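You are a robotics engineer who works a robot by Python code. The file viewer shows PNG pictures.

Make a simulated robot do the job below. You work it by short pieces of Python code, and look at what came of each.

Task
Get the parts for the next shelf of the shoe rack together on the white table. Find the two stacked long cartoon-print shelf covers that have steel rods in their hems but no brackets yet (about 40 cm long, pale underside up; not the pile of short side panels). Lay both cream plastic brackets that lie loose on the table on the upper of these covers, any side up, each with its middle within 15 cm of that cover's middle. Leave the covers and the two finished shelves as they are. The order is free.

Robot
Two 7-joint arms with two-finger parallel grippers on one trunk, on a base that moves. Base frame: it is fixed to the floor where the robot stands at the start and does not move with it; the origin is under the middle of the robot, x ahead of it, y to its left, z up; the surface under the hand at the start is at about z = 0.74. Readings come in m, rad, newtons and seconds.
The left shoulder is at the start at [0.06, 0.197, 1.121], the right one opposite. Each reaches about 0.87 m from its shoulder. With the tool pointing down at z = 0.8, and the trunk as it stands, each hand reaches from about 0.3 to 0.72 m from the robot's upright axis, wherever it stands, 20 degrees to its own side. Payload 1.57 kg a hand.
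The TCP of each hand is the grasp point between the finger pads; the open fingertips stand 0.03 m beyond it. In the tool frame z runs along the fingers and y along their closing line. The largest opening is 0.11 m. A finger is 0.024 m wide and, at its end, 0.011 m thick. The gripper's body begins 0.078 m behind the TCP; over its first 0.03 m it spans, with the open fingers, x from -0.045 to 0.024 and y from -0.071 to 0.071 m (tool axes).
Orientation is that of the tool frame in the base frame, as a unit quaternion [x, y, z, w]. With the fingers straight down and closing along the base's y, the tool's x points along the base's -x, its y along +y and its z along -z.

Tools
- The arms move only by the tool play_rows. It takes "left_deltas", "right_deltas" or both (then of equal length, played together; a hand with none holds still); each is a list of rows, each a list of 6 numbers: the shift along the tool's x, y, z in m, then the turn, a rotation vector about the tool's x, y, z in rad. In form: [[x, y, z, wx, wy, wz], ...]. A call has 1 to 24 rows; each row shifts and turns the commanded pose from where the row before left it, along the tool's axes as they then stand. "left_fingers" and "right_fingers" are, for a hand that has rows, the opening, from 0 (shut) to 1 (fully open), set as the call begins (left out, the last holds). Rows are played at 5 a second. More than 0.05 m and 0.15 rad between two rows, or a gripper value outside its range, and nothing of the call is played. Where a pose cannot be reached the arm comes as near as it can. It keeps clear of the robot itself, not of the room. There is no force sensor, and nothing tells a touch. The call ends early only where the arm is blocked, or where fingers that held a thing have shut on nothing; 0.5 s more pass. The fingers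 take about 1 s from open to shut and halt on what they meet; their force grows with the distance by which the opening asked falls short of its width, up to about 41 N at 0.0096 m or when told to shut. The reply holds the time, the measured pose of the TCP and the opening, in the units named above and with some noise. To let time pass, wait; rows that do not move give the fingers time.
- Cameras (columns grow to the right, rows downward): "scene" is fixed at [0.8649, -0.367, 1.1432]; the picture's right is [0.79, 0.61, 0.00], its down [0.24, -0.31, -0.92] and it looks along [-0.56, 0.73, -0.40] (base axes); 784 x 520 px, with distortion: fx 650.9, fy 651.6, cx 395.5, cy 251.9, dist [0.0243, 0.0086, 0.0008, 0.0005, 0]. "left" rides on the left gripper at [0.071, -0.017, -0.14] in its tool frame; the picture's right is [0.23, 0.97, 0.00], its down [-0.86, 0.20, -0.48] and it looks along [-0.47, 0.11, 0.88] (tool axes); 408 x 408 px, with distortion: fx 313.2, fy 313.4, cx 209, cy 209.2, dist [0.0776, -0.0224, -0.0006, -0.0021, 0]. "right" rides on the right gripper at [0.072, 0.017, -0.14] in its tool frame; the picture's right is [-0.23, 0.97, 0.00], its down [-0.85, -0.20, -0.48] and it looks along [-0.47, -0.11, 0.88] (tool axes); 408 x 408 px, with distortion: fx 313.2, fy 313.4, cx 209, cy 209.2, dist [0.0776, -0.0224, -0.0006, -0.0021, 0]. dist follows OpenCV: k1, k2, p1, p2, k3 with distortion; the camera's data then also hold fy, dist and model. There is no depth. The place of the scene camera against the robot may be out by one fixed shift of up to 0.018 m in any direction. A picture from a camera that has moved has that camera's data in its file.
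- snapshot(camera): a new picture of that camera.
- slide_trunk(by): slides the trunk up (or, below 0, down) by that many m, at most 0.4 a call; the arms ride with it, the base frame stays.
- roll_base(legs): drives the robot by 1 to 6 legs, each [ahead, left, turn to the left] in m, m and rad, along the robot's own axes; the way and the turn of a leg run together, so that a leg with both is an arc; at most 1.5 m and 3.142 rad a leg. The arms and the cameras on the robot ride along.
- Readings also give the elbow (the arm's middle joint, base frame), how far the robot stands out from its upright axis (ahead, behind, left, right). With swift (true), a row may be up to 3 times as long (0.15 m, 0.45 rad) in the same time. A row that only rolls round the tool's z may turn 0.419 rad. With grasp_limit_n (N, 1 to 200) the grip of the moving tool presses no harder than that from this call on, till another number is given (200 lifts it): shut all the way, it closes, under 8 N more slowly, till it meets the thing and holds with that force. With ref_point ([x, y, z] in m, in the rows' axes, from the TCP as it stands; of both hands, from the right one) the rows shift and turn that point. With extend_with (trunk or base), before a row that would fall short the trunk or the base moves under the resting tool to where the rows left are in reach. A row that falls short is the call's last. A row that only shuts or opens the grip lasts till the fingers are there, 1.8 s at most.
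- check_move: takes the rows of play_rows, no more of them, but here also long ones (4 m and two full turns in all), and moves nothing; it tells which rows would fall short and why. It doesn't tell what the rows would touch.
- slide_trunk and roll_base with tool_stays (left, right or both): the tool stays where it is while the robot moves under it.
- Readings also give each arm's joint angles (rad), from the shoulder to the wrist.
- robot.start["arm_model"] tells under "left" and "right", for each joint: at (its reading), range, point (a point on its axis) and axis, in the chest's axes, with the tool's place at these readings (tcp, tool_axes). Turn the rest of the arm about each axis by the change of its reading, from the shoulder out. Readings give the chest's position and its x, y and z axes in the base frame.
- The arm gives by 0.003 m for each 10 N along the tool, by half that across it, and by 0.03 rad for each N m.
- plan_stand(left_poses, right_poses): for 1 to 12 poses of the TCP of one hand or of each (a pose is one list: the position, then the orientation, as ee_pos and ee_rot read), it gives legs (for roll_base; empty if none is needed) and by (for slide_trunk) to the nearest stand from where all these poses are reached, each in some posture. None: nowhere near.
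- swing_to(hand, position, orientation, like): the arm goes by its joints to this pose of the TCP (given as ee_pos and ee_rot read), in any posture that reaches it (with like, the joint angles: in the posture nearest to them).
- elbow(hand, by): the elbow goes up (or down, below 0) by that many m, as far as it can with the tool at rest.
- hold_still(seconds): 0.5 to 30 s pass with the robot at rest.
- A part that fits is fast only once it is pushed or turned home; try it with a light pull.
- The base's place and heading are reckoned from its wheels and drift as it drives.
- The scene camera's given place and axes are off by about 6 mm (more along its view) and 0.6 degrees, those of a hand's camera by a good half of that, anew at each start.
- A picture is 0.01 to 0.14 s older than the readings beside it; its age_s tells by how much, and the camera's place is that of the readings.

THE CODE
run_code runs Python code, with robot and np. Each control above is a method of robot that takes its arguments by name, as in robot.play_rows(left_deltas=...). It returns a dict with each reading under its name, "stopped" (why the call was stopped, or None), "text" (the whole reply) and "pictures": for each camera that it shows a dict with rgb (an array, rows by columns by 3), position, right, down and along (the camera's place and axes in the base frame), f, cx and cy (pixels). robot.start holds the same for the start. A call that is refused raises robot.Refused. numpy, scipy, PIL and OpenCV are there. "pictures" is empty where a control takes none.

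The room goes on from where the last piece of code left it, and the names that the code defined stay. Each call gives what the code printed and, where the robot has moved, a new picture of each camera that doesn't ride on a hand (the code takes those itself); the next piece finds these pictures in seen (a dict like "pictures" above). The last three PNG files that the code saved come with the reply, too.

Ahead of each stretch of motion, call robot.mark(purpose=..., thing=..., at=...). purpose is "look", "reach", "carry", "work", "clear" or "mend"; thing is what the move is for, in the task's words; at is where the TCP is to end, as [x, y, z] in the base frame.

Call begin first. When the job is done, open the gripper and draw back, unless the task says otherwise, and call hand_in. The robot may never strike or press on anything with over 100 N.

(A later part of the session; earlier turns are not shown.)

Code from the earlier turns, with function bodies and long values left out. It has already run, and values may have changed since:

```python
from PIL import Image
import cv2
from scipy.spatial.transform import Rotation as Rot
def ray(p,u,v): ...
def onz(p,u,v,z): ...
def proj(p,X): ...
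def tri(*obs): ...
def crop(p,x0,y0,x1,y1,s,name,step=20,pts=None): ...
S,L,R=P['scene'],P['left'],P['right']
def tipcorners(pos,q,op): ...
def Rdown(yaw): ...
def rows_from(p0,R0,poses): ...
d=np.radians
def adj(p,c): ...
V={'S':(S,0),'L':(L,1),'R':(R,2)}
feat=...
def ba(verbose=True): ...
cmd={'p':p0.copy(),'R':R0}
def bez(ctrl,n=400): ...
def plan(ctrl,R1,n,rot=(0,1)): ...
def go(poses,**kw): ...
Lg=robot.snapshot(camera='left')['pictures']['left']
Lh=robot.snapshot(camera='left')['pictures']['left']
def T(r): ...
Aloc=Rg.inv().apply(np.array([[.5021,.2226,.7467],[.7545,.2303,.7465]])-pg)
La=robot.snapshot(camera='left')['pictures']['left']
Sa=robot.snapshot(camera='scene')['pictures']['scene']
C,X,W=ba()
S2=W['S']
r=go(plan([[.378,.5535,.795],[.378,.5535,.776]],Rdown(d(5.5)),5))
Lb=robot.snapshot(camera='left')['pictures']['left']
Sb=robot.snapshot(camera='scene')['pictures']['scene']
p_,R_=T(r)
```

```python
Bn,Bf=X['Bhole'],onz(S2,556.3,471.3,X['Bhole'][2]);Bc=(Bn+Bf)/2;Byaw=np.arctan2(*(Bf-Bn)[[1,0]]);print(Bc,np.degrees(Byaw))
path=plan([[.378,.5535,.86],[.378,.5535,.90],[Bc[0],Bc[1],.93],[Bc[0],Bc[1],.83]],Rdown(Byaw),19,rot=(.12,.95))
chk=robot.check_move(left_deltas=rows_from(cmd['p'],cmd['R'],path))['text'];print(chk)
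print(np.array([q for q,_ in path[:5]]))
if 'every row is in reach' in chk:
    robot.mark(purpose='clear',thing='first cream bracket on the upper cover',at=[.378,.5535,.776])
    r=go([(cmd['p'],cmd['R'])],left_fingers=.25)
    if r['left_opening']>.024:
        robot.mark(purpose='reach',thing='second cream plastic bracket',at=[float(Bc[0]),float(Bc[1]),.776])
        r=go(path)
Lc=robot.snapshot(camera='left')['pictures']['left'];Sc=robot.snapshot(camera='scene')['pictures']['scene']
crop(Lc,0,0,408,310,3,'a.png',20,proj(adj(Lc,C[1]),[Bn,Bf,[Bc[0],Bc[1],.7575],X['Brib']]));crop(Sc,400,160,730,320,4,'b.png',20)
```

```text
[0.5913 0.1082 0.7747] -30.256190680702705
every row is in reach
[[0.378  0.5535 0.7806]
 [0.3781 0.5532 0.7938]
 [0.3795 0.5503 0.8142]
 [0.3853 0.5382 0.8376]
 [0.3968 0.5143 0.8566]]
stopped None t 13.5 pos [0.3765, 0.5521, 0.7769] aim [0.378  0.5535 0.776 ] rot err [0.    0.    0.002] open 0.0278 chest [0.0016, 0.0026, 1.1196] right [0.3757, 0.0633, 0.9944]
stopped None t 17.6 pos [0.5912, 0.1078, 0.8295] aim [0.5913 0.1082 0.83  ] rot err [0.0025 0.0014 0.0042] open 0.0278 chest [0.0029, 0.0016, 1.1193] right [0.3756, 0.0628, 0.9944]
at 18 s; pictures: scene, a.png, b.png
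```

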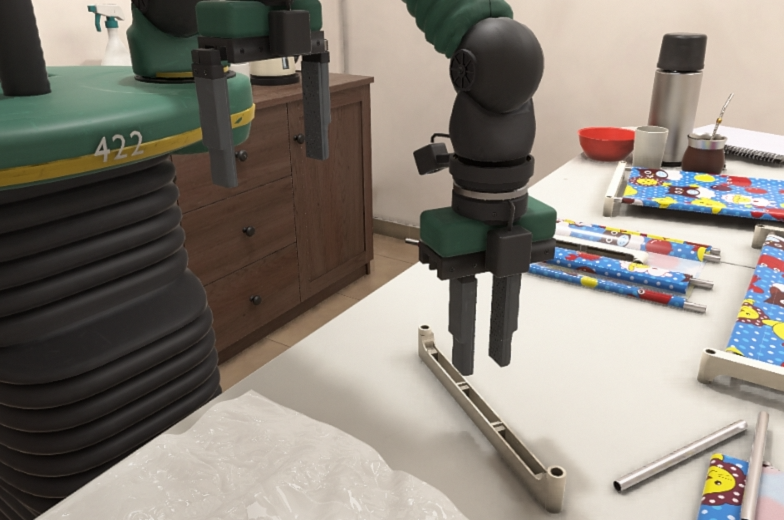

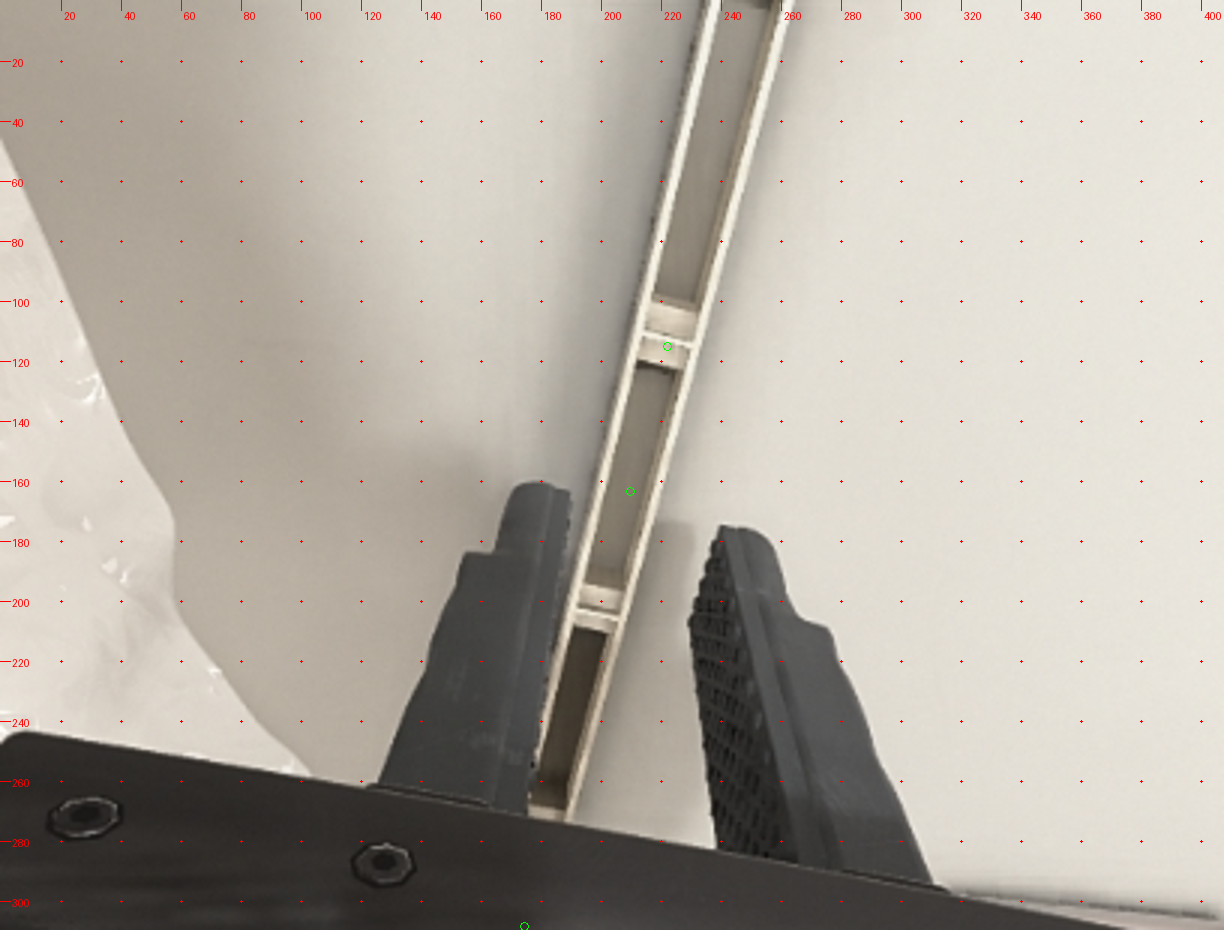

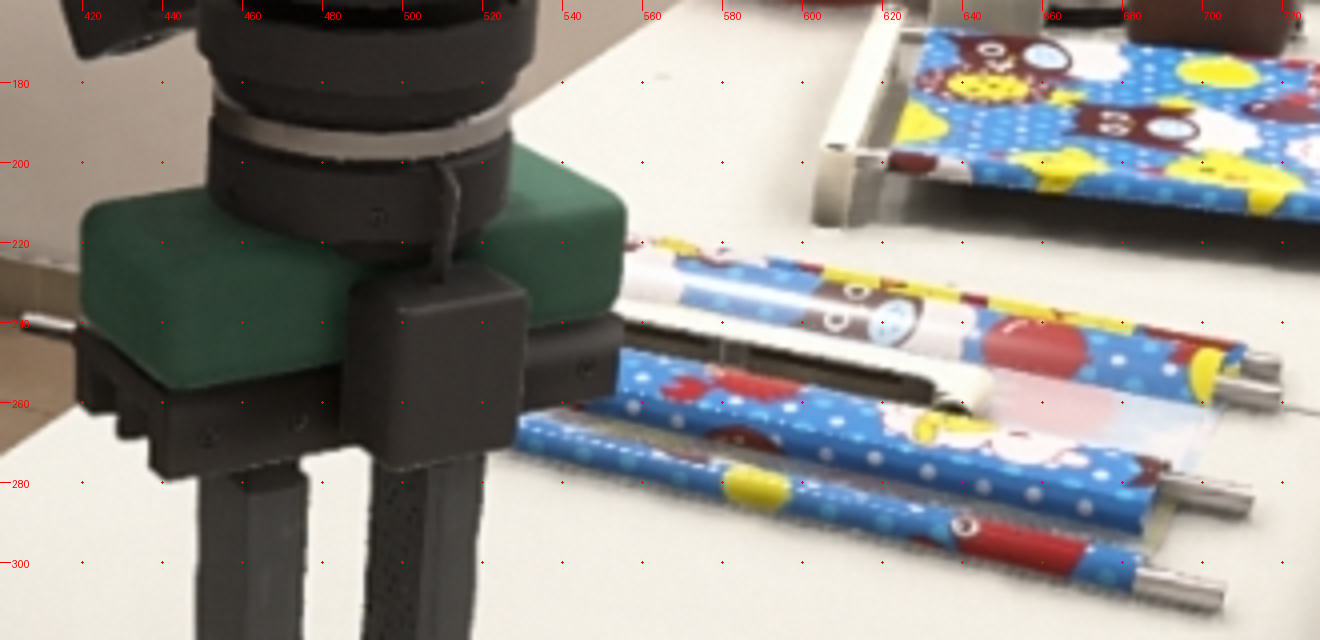

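```python
r=go(plan([[.5905,.1083,.80],[.5905,.1083,.7775]],Rdown(Byaw),5),left_fingers=.37)
Ld=robot.snapshot(camera='left')['pictures']['left']
crop(Ld,0,0,408,310,3,'a.png',20,proj(adj(Ld,C[1]),[Bn,Bf,[Bc[0],Bc[1],.7575],X['Brib']]))
```

```text
stopped None t 18.9 pos [0.5885, 0.1067, 0.778] aim [0.5905 0.1083 0.7775] rot err [0.003  0.0033 0.0042] open 0.041 chest [0.0031, 0.0016, 1.1193] right [0.3758, 0.0627, 0.9943]
at 19 s; pictures: scene, a.png
```

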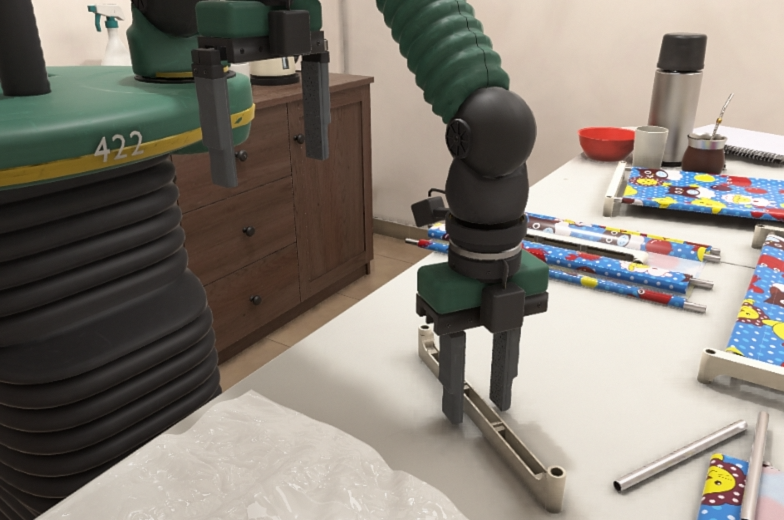

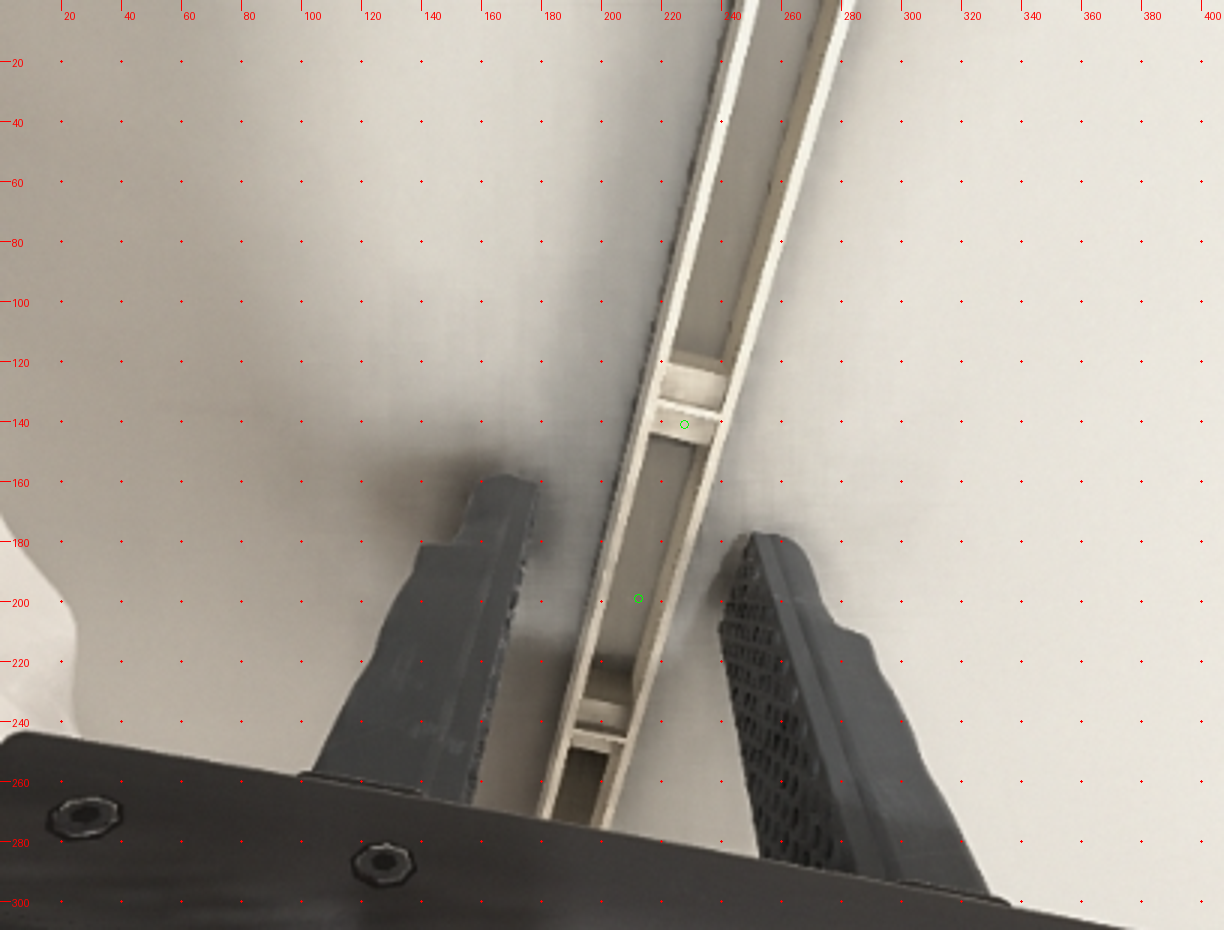

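```python
r=go([(cmd['p'],cmd['R'])],left_fingers=0,grasp_limit_n=22)
gB=r
Le=robot.snapshot(camera='left')['pictures']['left'];Se=robot.snapshot(camera='scene')['pictures']['scene']
chg=np.abs(Se['rgb'][455:515,535:575].astype(int)-S['rgb'][455:515,535:575].astype(int)).mean();print('change at far end',chg)
if .009<r['left_opening']<.018 and chg<30:
    robot.mark(purpose='carry',thing='second cream bracket to the upper cover',at=[.47,.598,.779])
    r=go(plan([[.5905,.1083,.87],[.56,.22,.88],[.47,.598,.90],[.47,.598,.812]],Rdown(d(5.8)),19,rot=(.08,.9)))
Lf=robot.snapshot(camera='left')['pictures']['left'];Sf=robot.snapshot(camera='scene')['pictures']['scene']
crop(Lf,0,0,408,310,3,'a.png',20);crop(Sf,400,160,730,320,4,'b.png',20)
```

```text
stopped None t 20.7 pos [0.5908, 0.1068, 0.7776] aim [0.5905 0.1083 0.7775] rot err [0.0025 0.0014 0.0042] open 0.0145 chest [0.0028, 0.0015, 1.1194] right [0.3756, 0.0627, 0.9944]
change at far end 23.57111111111111
stopped None t 24.8 pos [0.4673, 0.597, 0.8137] aim [0.47  0.598 0.812] rot err [ 0.0022 -0.0039 -0.0012] open 0.0144 chest [0.0028, 0.0033, 1.1195] right [0.3757, 0.0633, 0.9943]
at 25 s; pictures: scene, a.png, b.png
```

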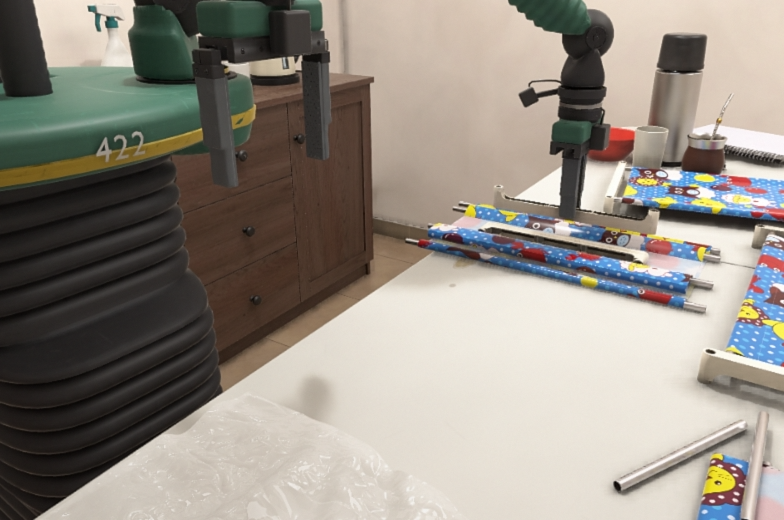

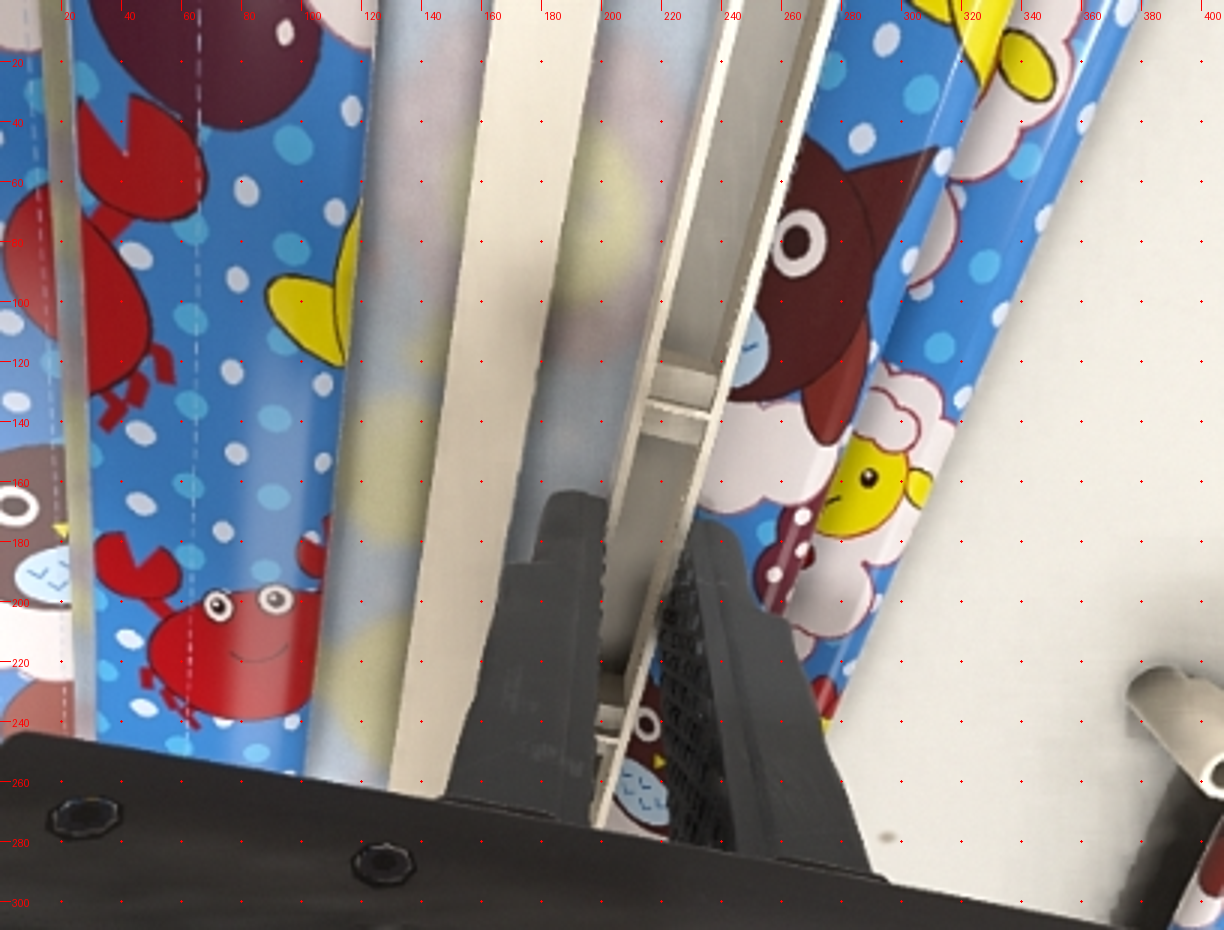

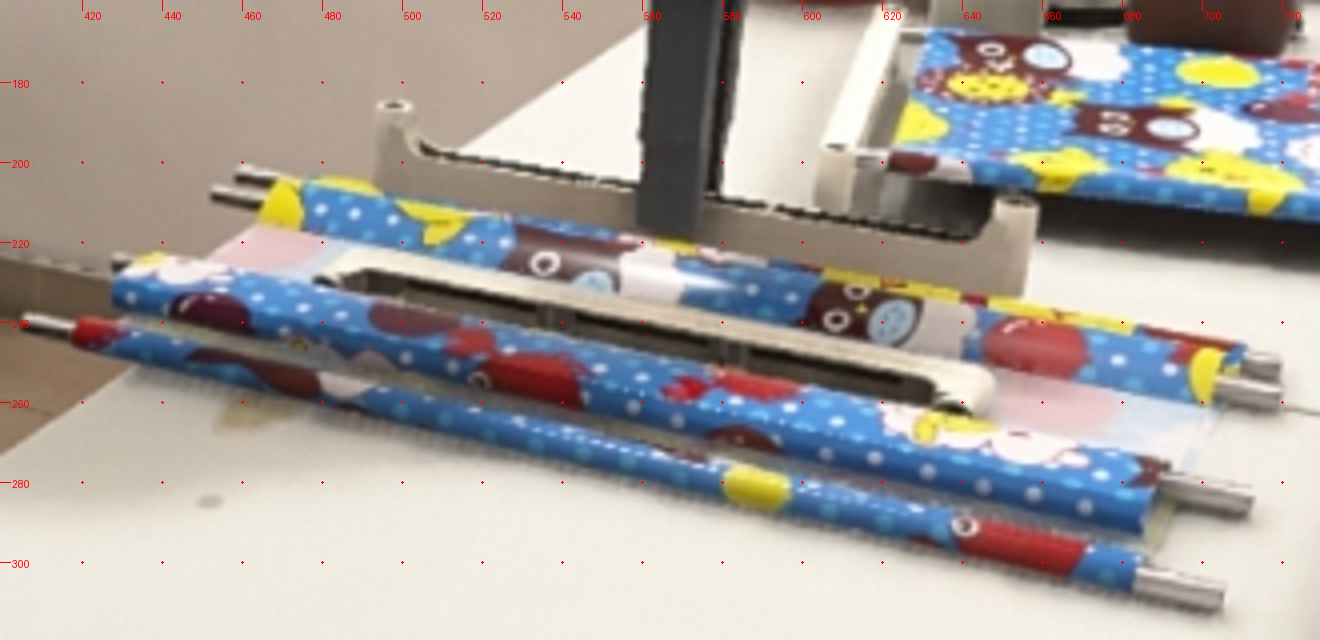

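```python
Lfa=adj(Lf,C[1]);p_,R_=T(r)
def rel(Xw): return (Rot.from_euler('z',d(5.8)).inv().apply(Xw-p_))
for uv in [(199.5,0),(183.3,100),(171,172)]: print('A back',onz(Lfa,*uv,.7555),rel(onz(Lfa,*uv,.7555)))
for uv in [(164.5,0),(129,262)]: print('A inner',rel(onz(Lfa,*uv,.7555)))
print('owl',onz(Lfa,265.5,80.5,.7454),rel(onz(Lfa,265.5,80.5,.7454)),rel(onz(Lfa,214.5,240.5,.750)))
for uv in [(241,0),(279,0),(196,275),(201,276)]: print('B',rel(onz(Lfa,*uv,p_[2]-.020)))
print('far edge',rel(np.array([.431,.607,.742])),rel(np.array([.6503,.6308,.742])),rel(np.array([.3349,.6014,.742])))
```

```text
A back [0.3818 0.5625 0.7555] [-0.0886 -0.0257 -0.0582]
A back [0.4312 0.5684 0.7555] [-0.0389 -0.0248 -0.0582]
A back [0.478  0.5738 0.7555] [ 0.0083 -0.0242 -0.0582]
A inner [-0.0843 -0.0433 -0.0582]
A inner [ 0.0901 -0.0429 -0.0582]
owl [0.4057 0.6128 0.7454] [-0.0597  0.022  -0.0683] [ 0.0594  0.0188 -0.0637]
B [-0.0898 -0.0077 -0.02  ]
B [-0.0934  0.0079 -0.02  ]
B [ 0.0598  0.0051 -0.02  ]
B [ 0.0599  0.0085 -0.02  ]
far edge [-0.0351  0.0136 -0.0717] [ 0.1855  0.0151 -0.0717] [-0.1313  0.0178 -0.0717]
at 25 s; pictures: none, as the robot has not moved
```

```python
r=go(plan([[.47,.5978,.795],[.47,.5978,.7783]],Rdown(d(5.9)),5))
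Li=robot.snapshot(camera='left')['pictures']['left'];Si=robot.snapshot(camera='scene')['pictures']['scene']
crop(Li,0,0,408,310,3,'a.png',20);crop(Si,400,160,730,320,4,'b.png',20)
```

```text
stopped None t 26.2 pos [0.4689, 0.5986, 0.7795] aim [0.47   0.5978 0.7783] rot err [ 0.0042 -0.0038 -0.003 ] open 0.0144 chest [0.0028, 0.0032, 1.1195] right [0.3757, 0.0632, 0.9943]
at 26 s; pictures: scene, a.png, b.png
```

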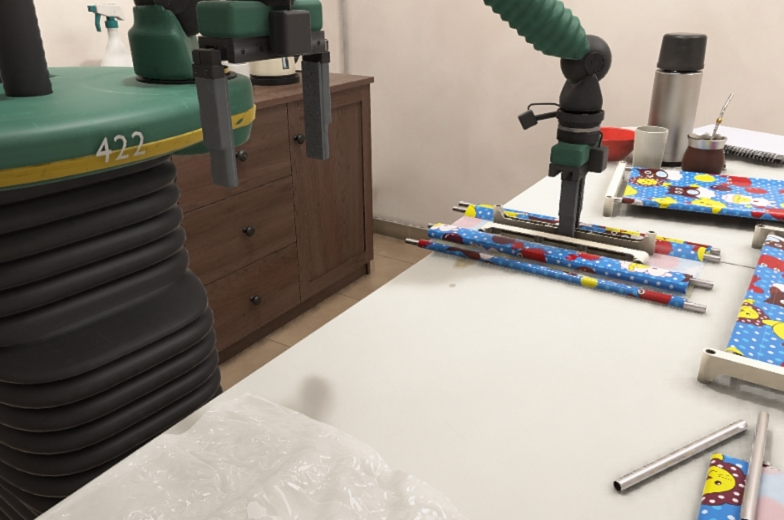

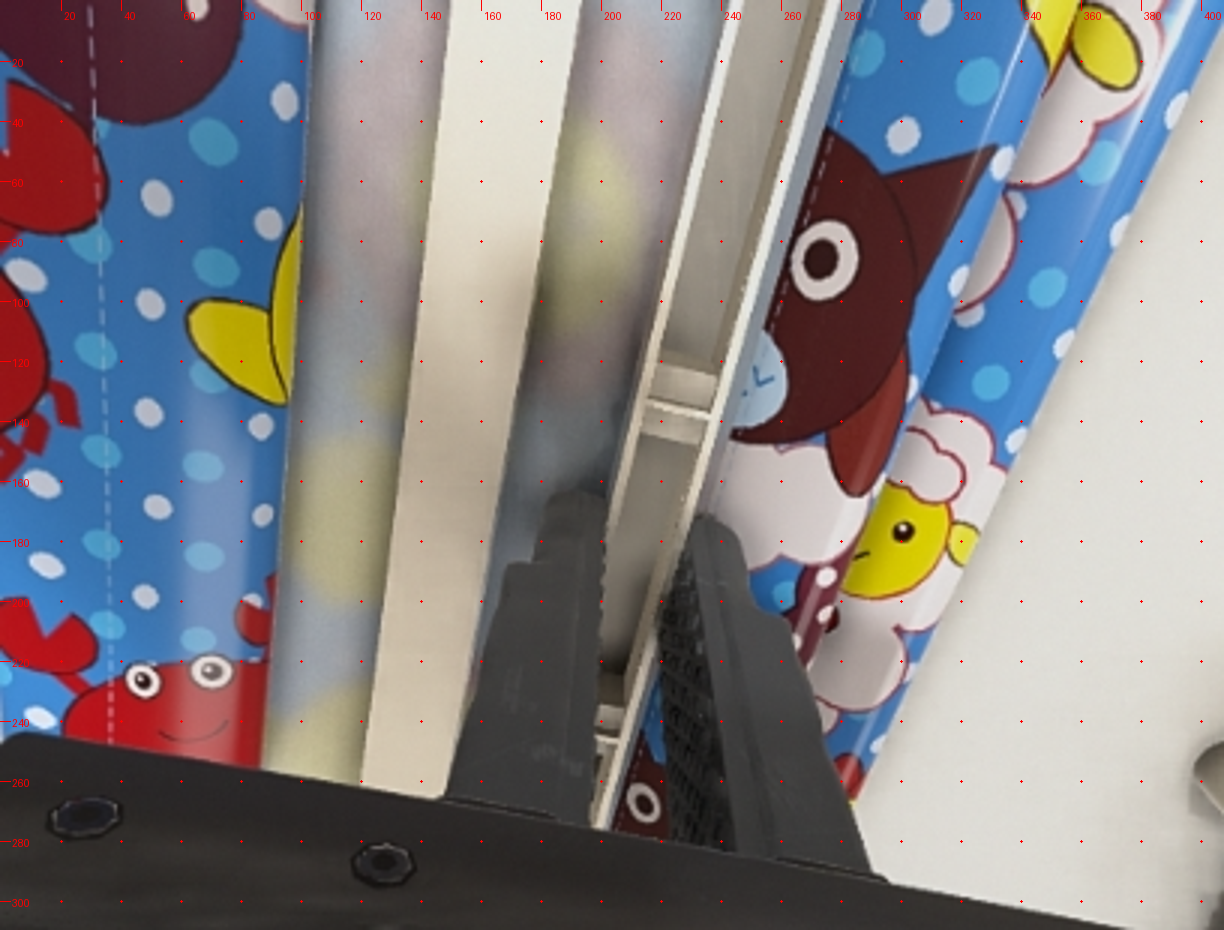

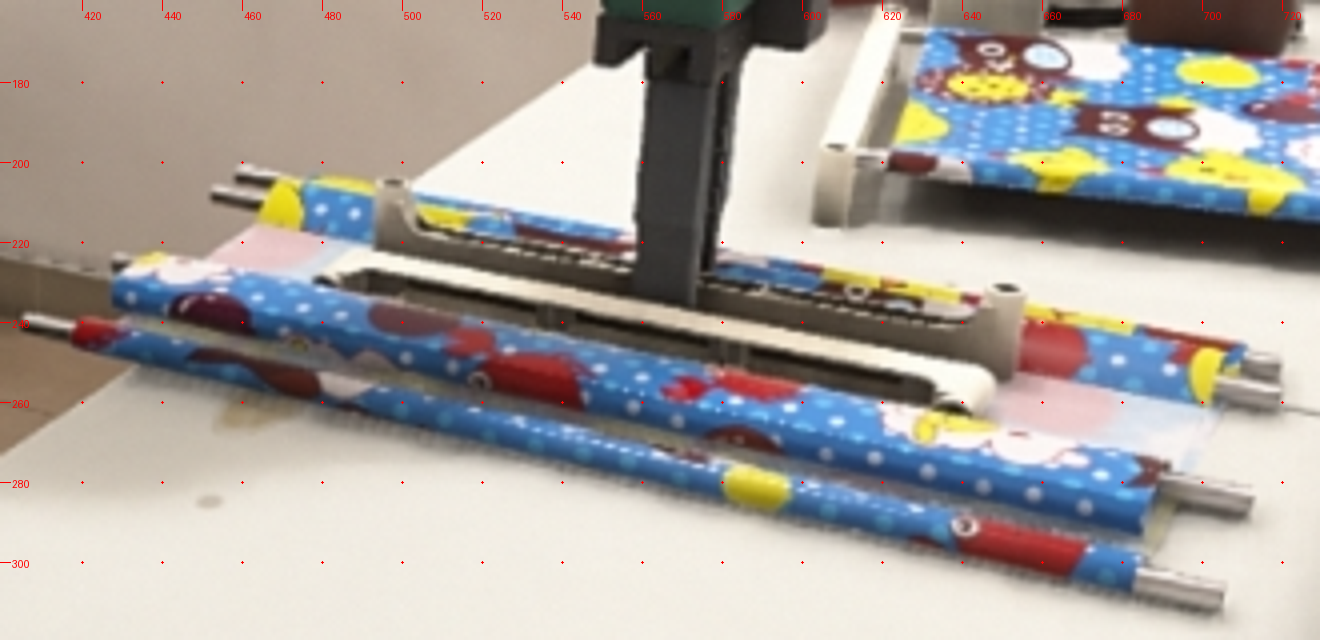

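```python
robot.mark(purpose='clear',thing='second cream bracket on the upper cover',at=[.44,.54,.99])
r=go([(cmd['p'],cmd['R'])],left_fingers=.2)
if r['left_opening']>.019:
    path=plan([[.47,.5978,.87],[.47,.5978,.93],[.44,.54,.99]],Rdown(d(5.9)),10)
    print(np.array([q for q,_ in path[:4]]))
    r=go(path[:3])
    r=go(path[3:],left_fingers=1)
Lj=robot.snapshot(camera='left')['pictures']['left'];Sj=robot.snapshot(camera='scene')['pictures']['scene']
crop(Lj,0,0,408,310,3,'a.png',20);crop(Sj,400,160,730,320,4,'b.png',20)
df=np.abs(cv2.GaussianBlur(Sj['rgb'],(5,5),0).astype(int)-cv2.GaussianBlur(S['rgb'],(5,5),0).astype(int)).max(2)
Image.fromarray(np.clip(df*4,0,255).astype(np.uint8)).save('c.png')
```

```text
stopped None t 26.8 pos [0.4691, 0.599, 0.7795] aim [0.47   0.5978 0.7783] rot err [ 0.0022 -0.0039 -0.003 ] open 0.0223 chest [0.0028, 0.0032, 1.1195] right [0.3757, 0.0632, 0.9943]
[[0.47   0.5978 0.7847]
 [0.47   0.5978 0.8022]
 [0.4698 0.5974 0.828 ]
 [0.469  0.5958 0.8592]]
stopped None t 28.1 pos [0.4681, 0.596, 0.8303] aim [0.4698 0.5974 0.828 ] rot err [ 0.0043 -0.0058 -0.003 ] open 0.0223 chest [0.003, 0.0021, 1.1198] right [0.3754, 0.0628, 0.9944]
stopped None t 29.8 pos [0.4385, 0.5399, 0.9928] aim [0.44 0.54 0.99] rot err [ 0.     0.    -0.007] open 0.1099 chest [0.0029, 0.0019, 1.1198] right [0.3756, 0.063, 0.9944]
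at 30 s; pictures: scene, a.png, b.png, c.png
```

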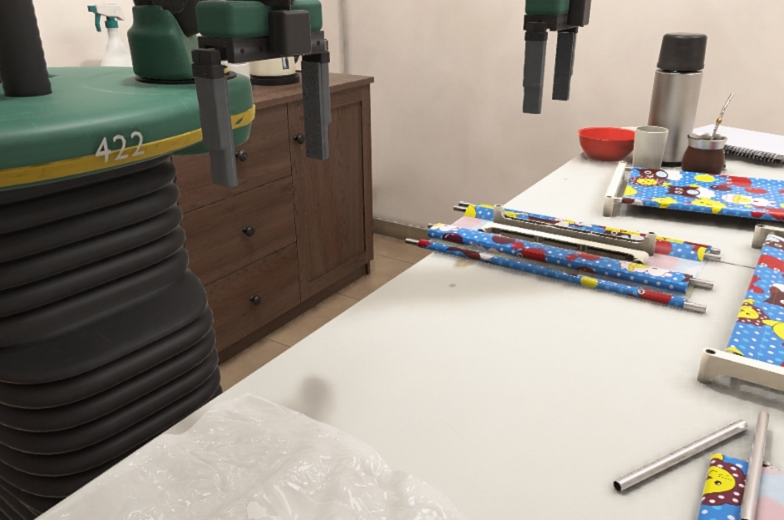

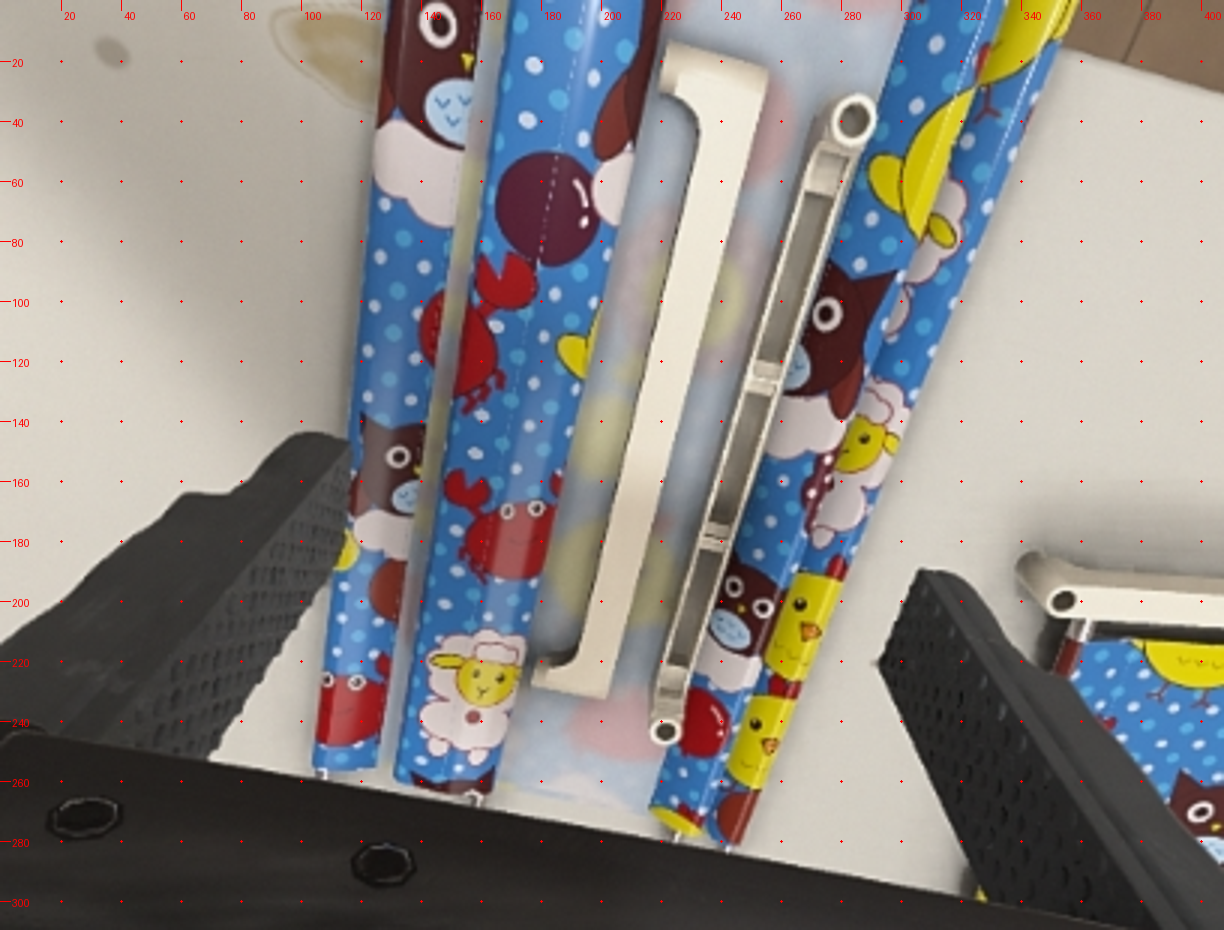

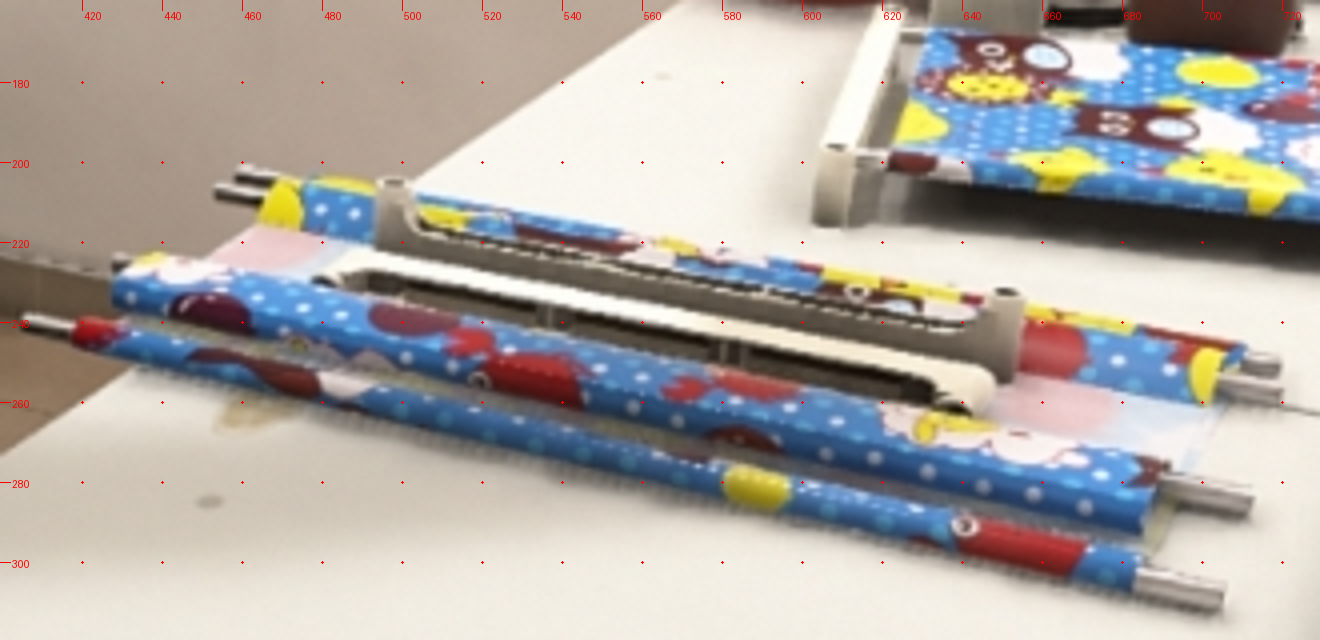

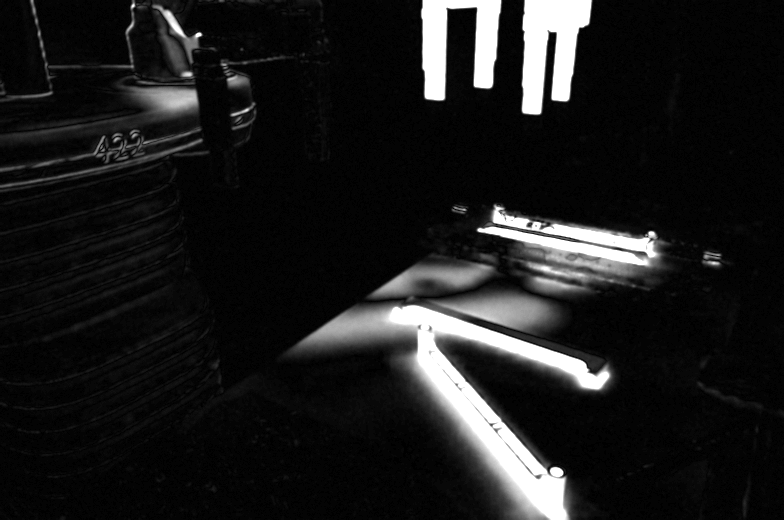

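```python
Lja=adj(Lj,C[1])
cs=np.array([onz(W['L'],281,37,.75),onz(W['La'],403,32,.752),onz(Lja,131,259,.75),onz(Lja,233,279,.752)]);cm=cs.mean(0);print(cs,cm)
Am=np.mean([onz(Lja,*uv,.749) for uv in [(222,14),(256,22),(177,228),(202,232)]],0)
Bm=np.mean([onz(Lja,*uv,.7765) for uv in [(284,39),(221.5,243.5)]],0)
print(Am,np.linalg.norm((Am-cm)[:2]),Bm,np.linalg.norm((Bm-cm)[:2]))
a=cv2.cvtColor(S['rgb'],cv2.COLOR_RGB2GRAY);b=cv2.cvtColor(Sj['rgb'],cv2.COLOR_RGB2GRAY)
print(a[250:268,712],b[250:268,712]); print(onz(S2,712,257,.7465)-onz(S2,712,258,.7465))
```

```text
[[0.2842 0.462  0.75  ]
 [0.2692 0.6236 0.752 ]
 [0.6781 0.5014 0.75  ]
 [0.6638 0.6604 0.752 ]] [0.4738 0.5619 0.751 ]
[0.4704 0.5547 0.749 ] 0.007922434707941598 [0.4671 0.6    0.7765] 0.03870461502990556
[137 125 112 105 129 202 232 165 139 149 132 104 113 144 186 207 225 233] [133 114 108 121 215 206 148 144 153 135 114 138 176 202 214 225 234 239]
[-0.0009  0.004   0.    ]
at 30 s; pictures: none, as the robot has not moved
```

Request:
hand_in()

```text
Handed in.
```

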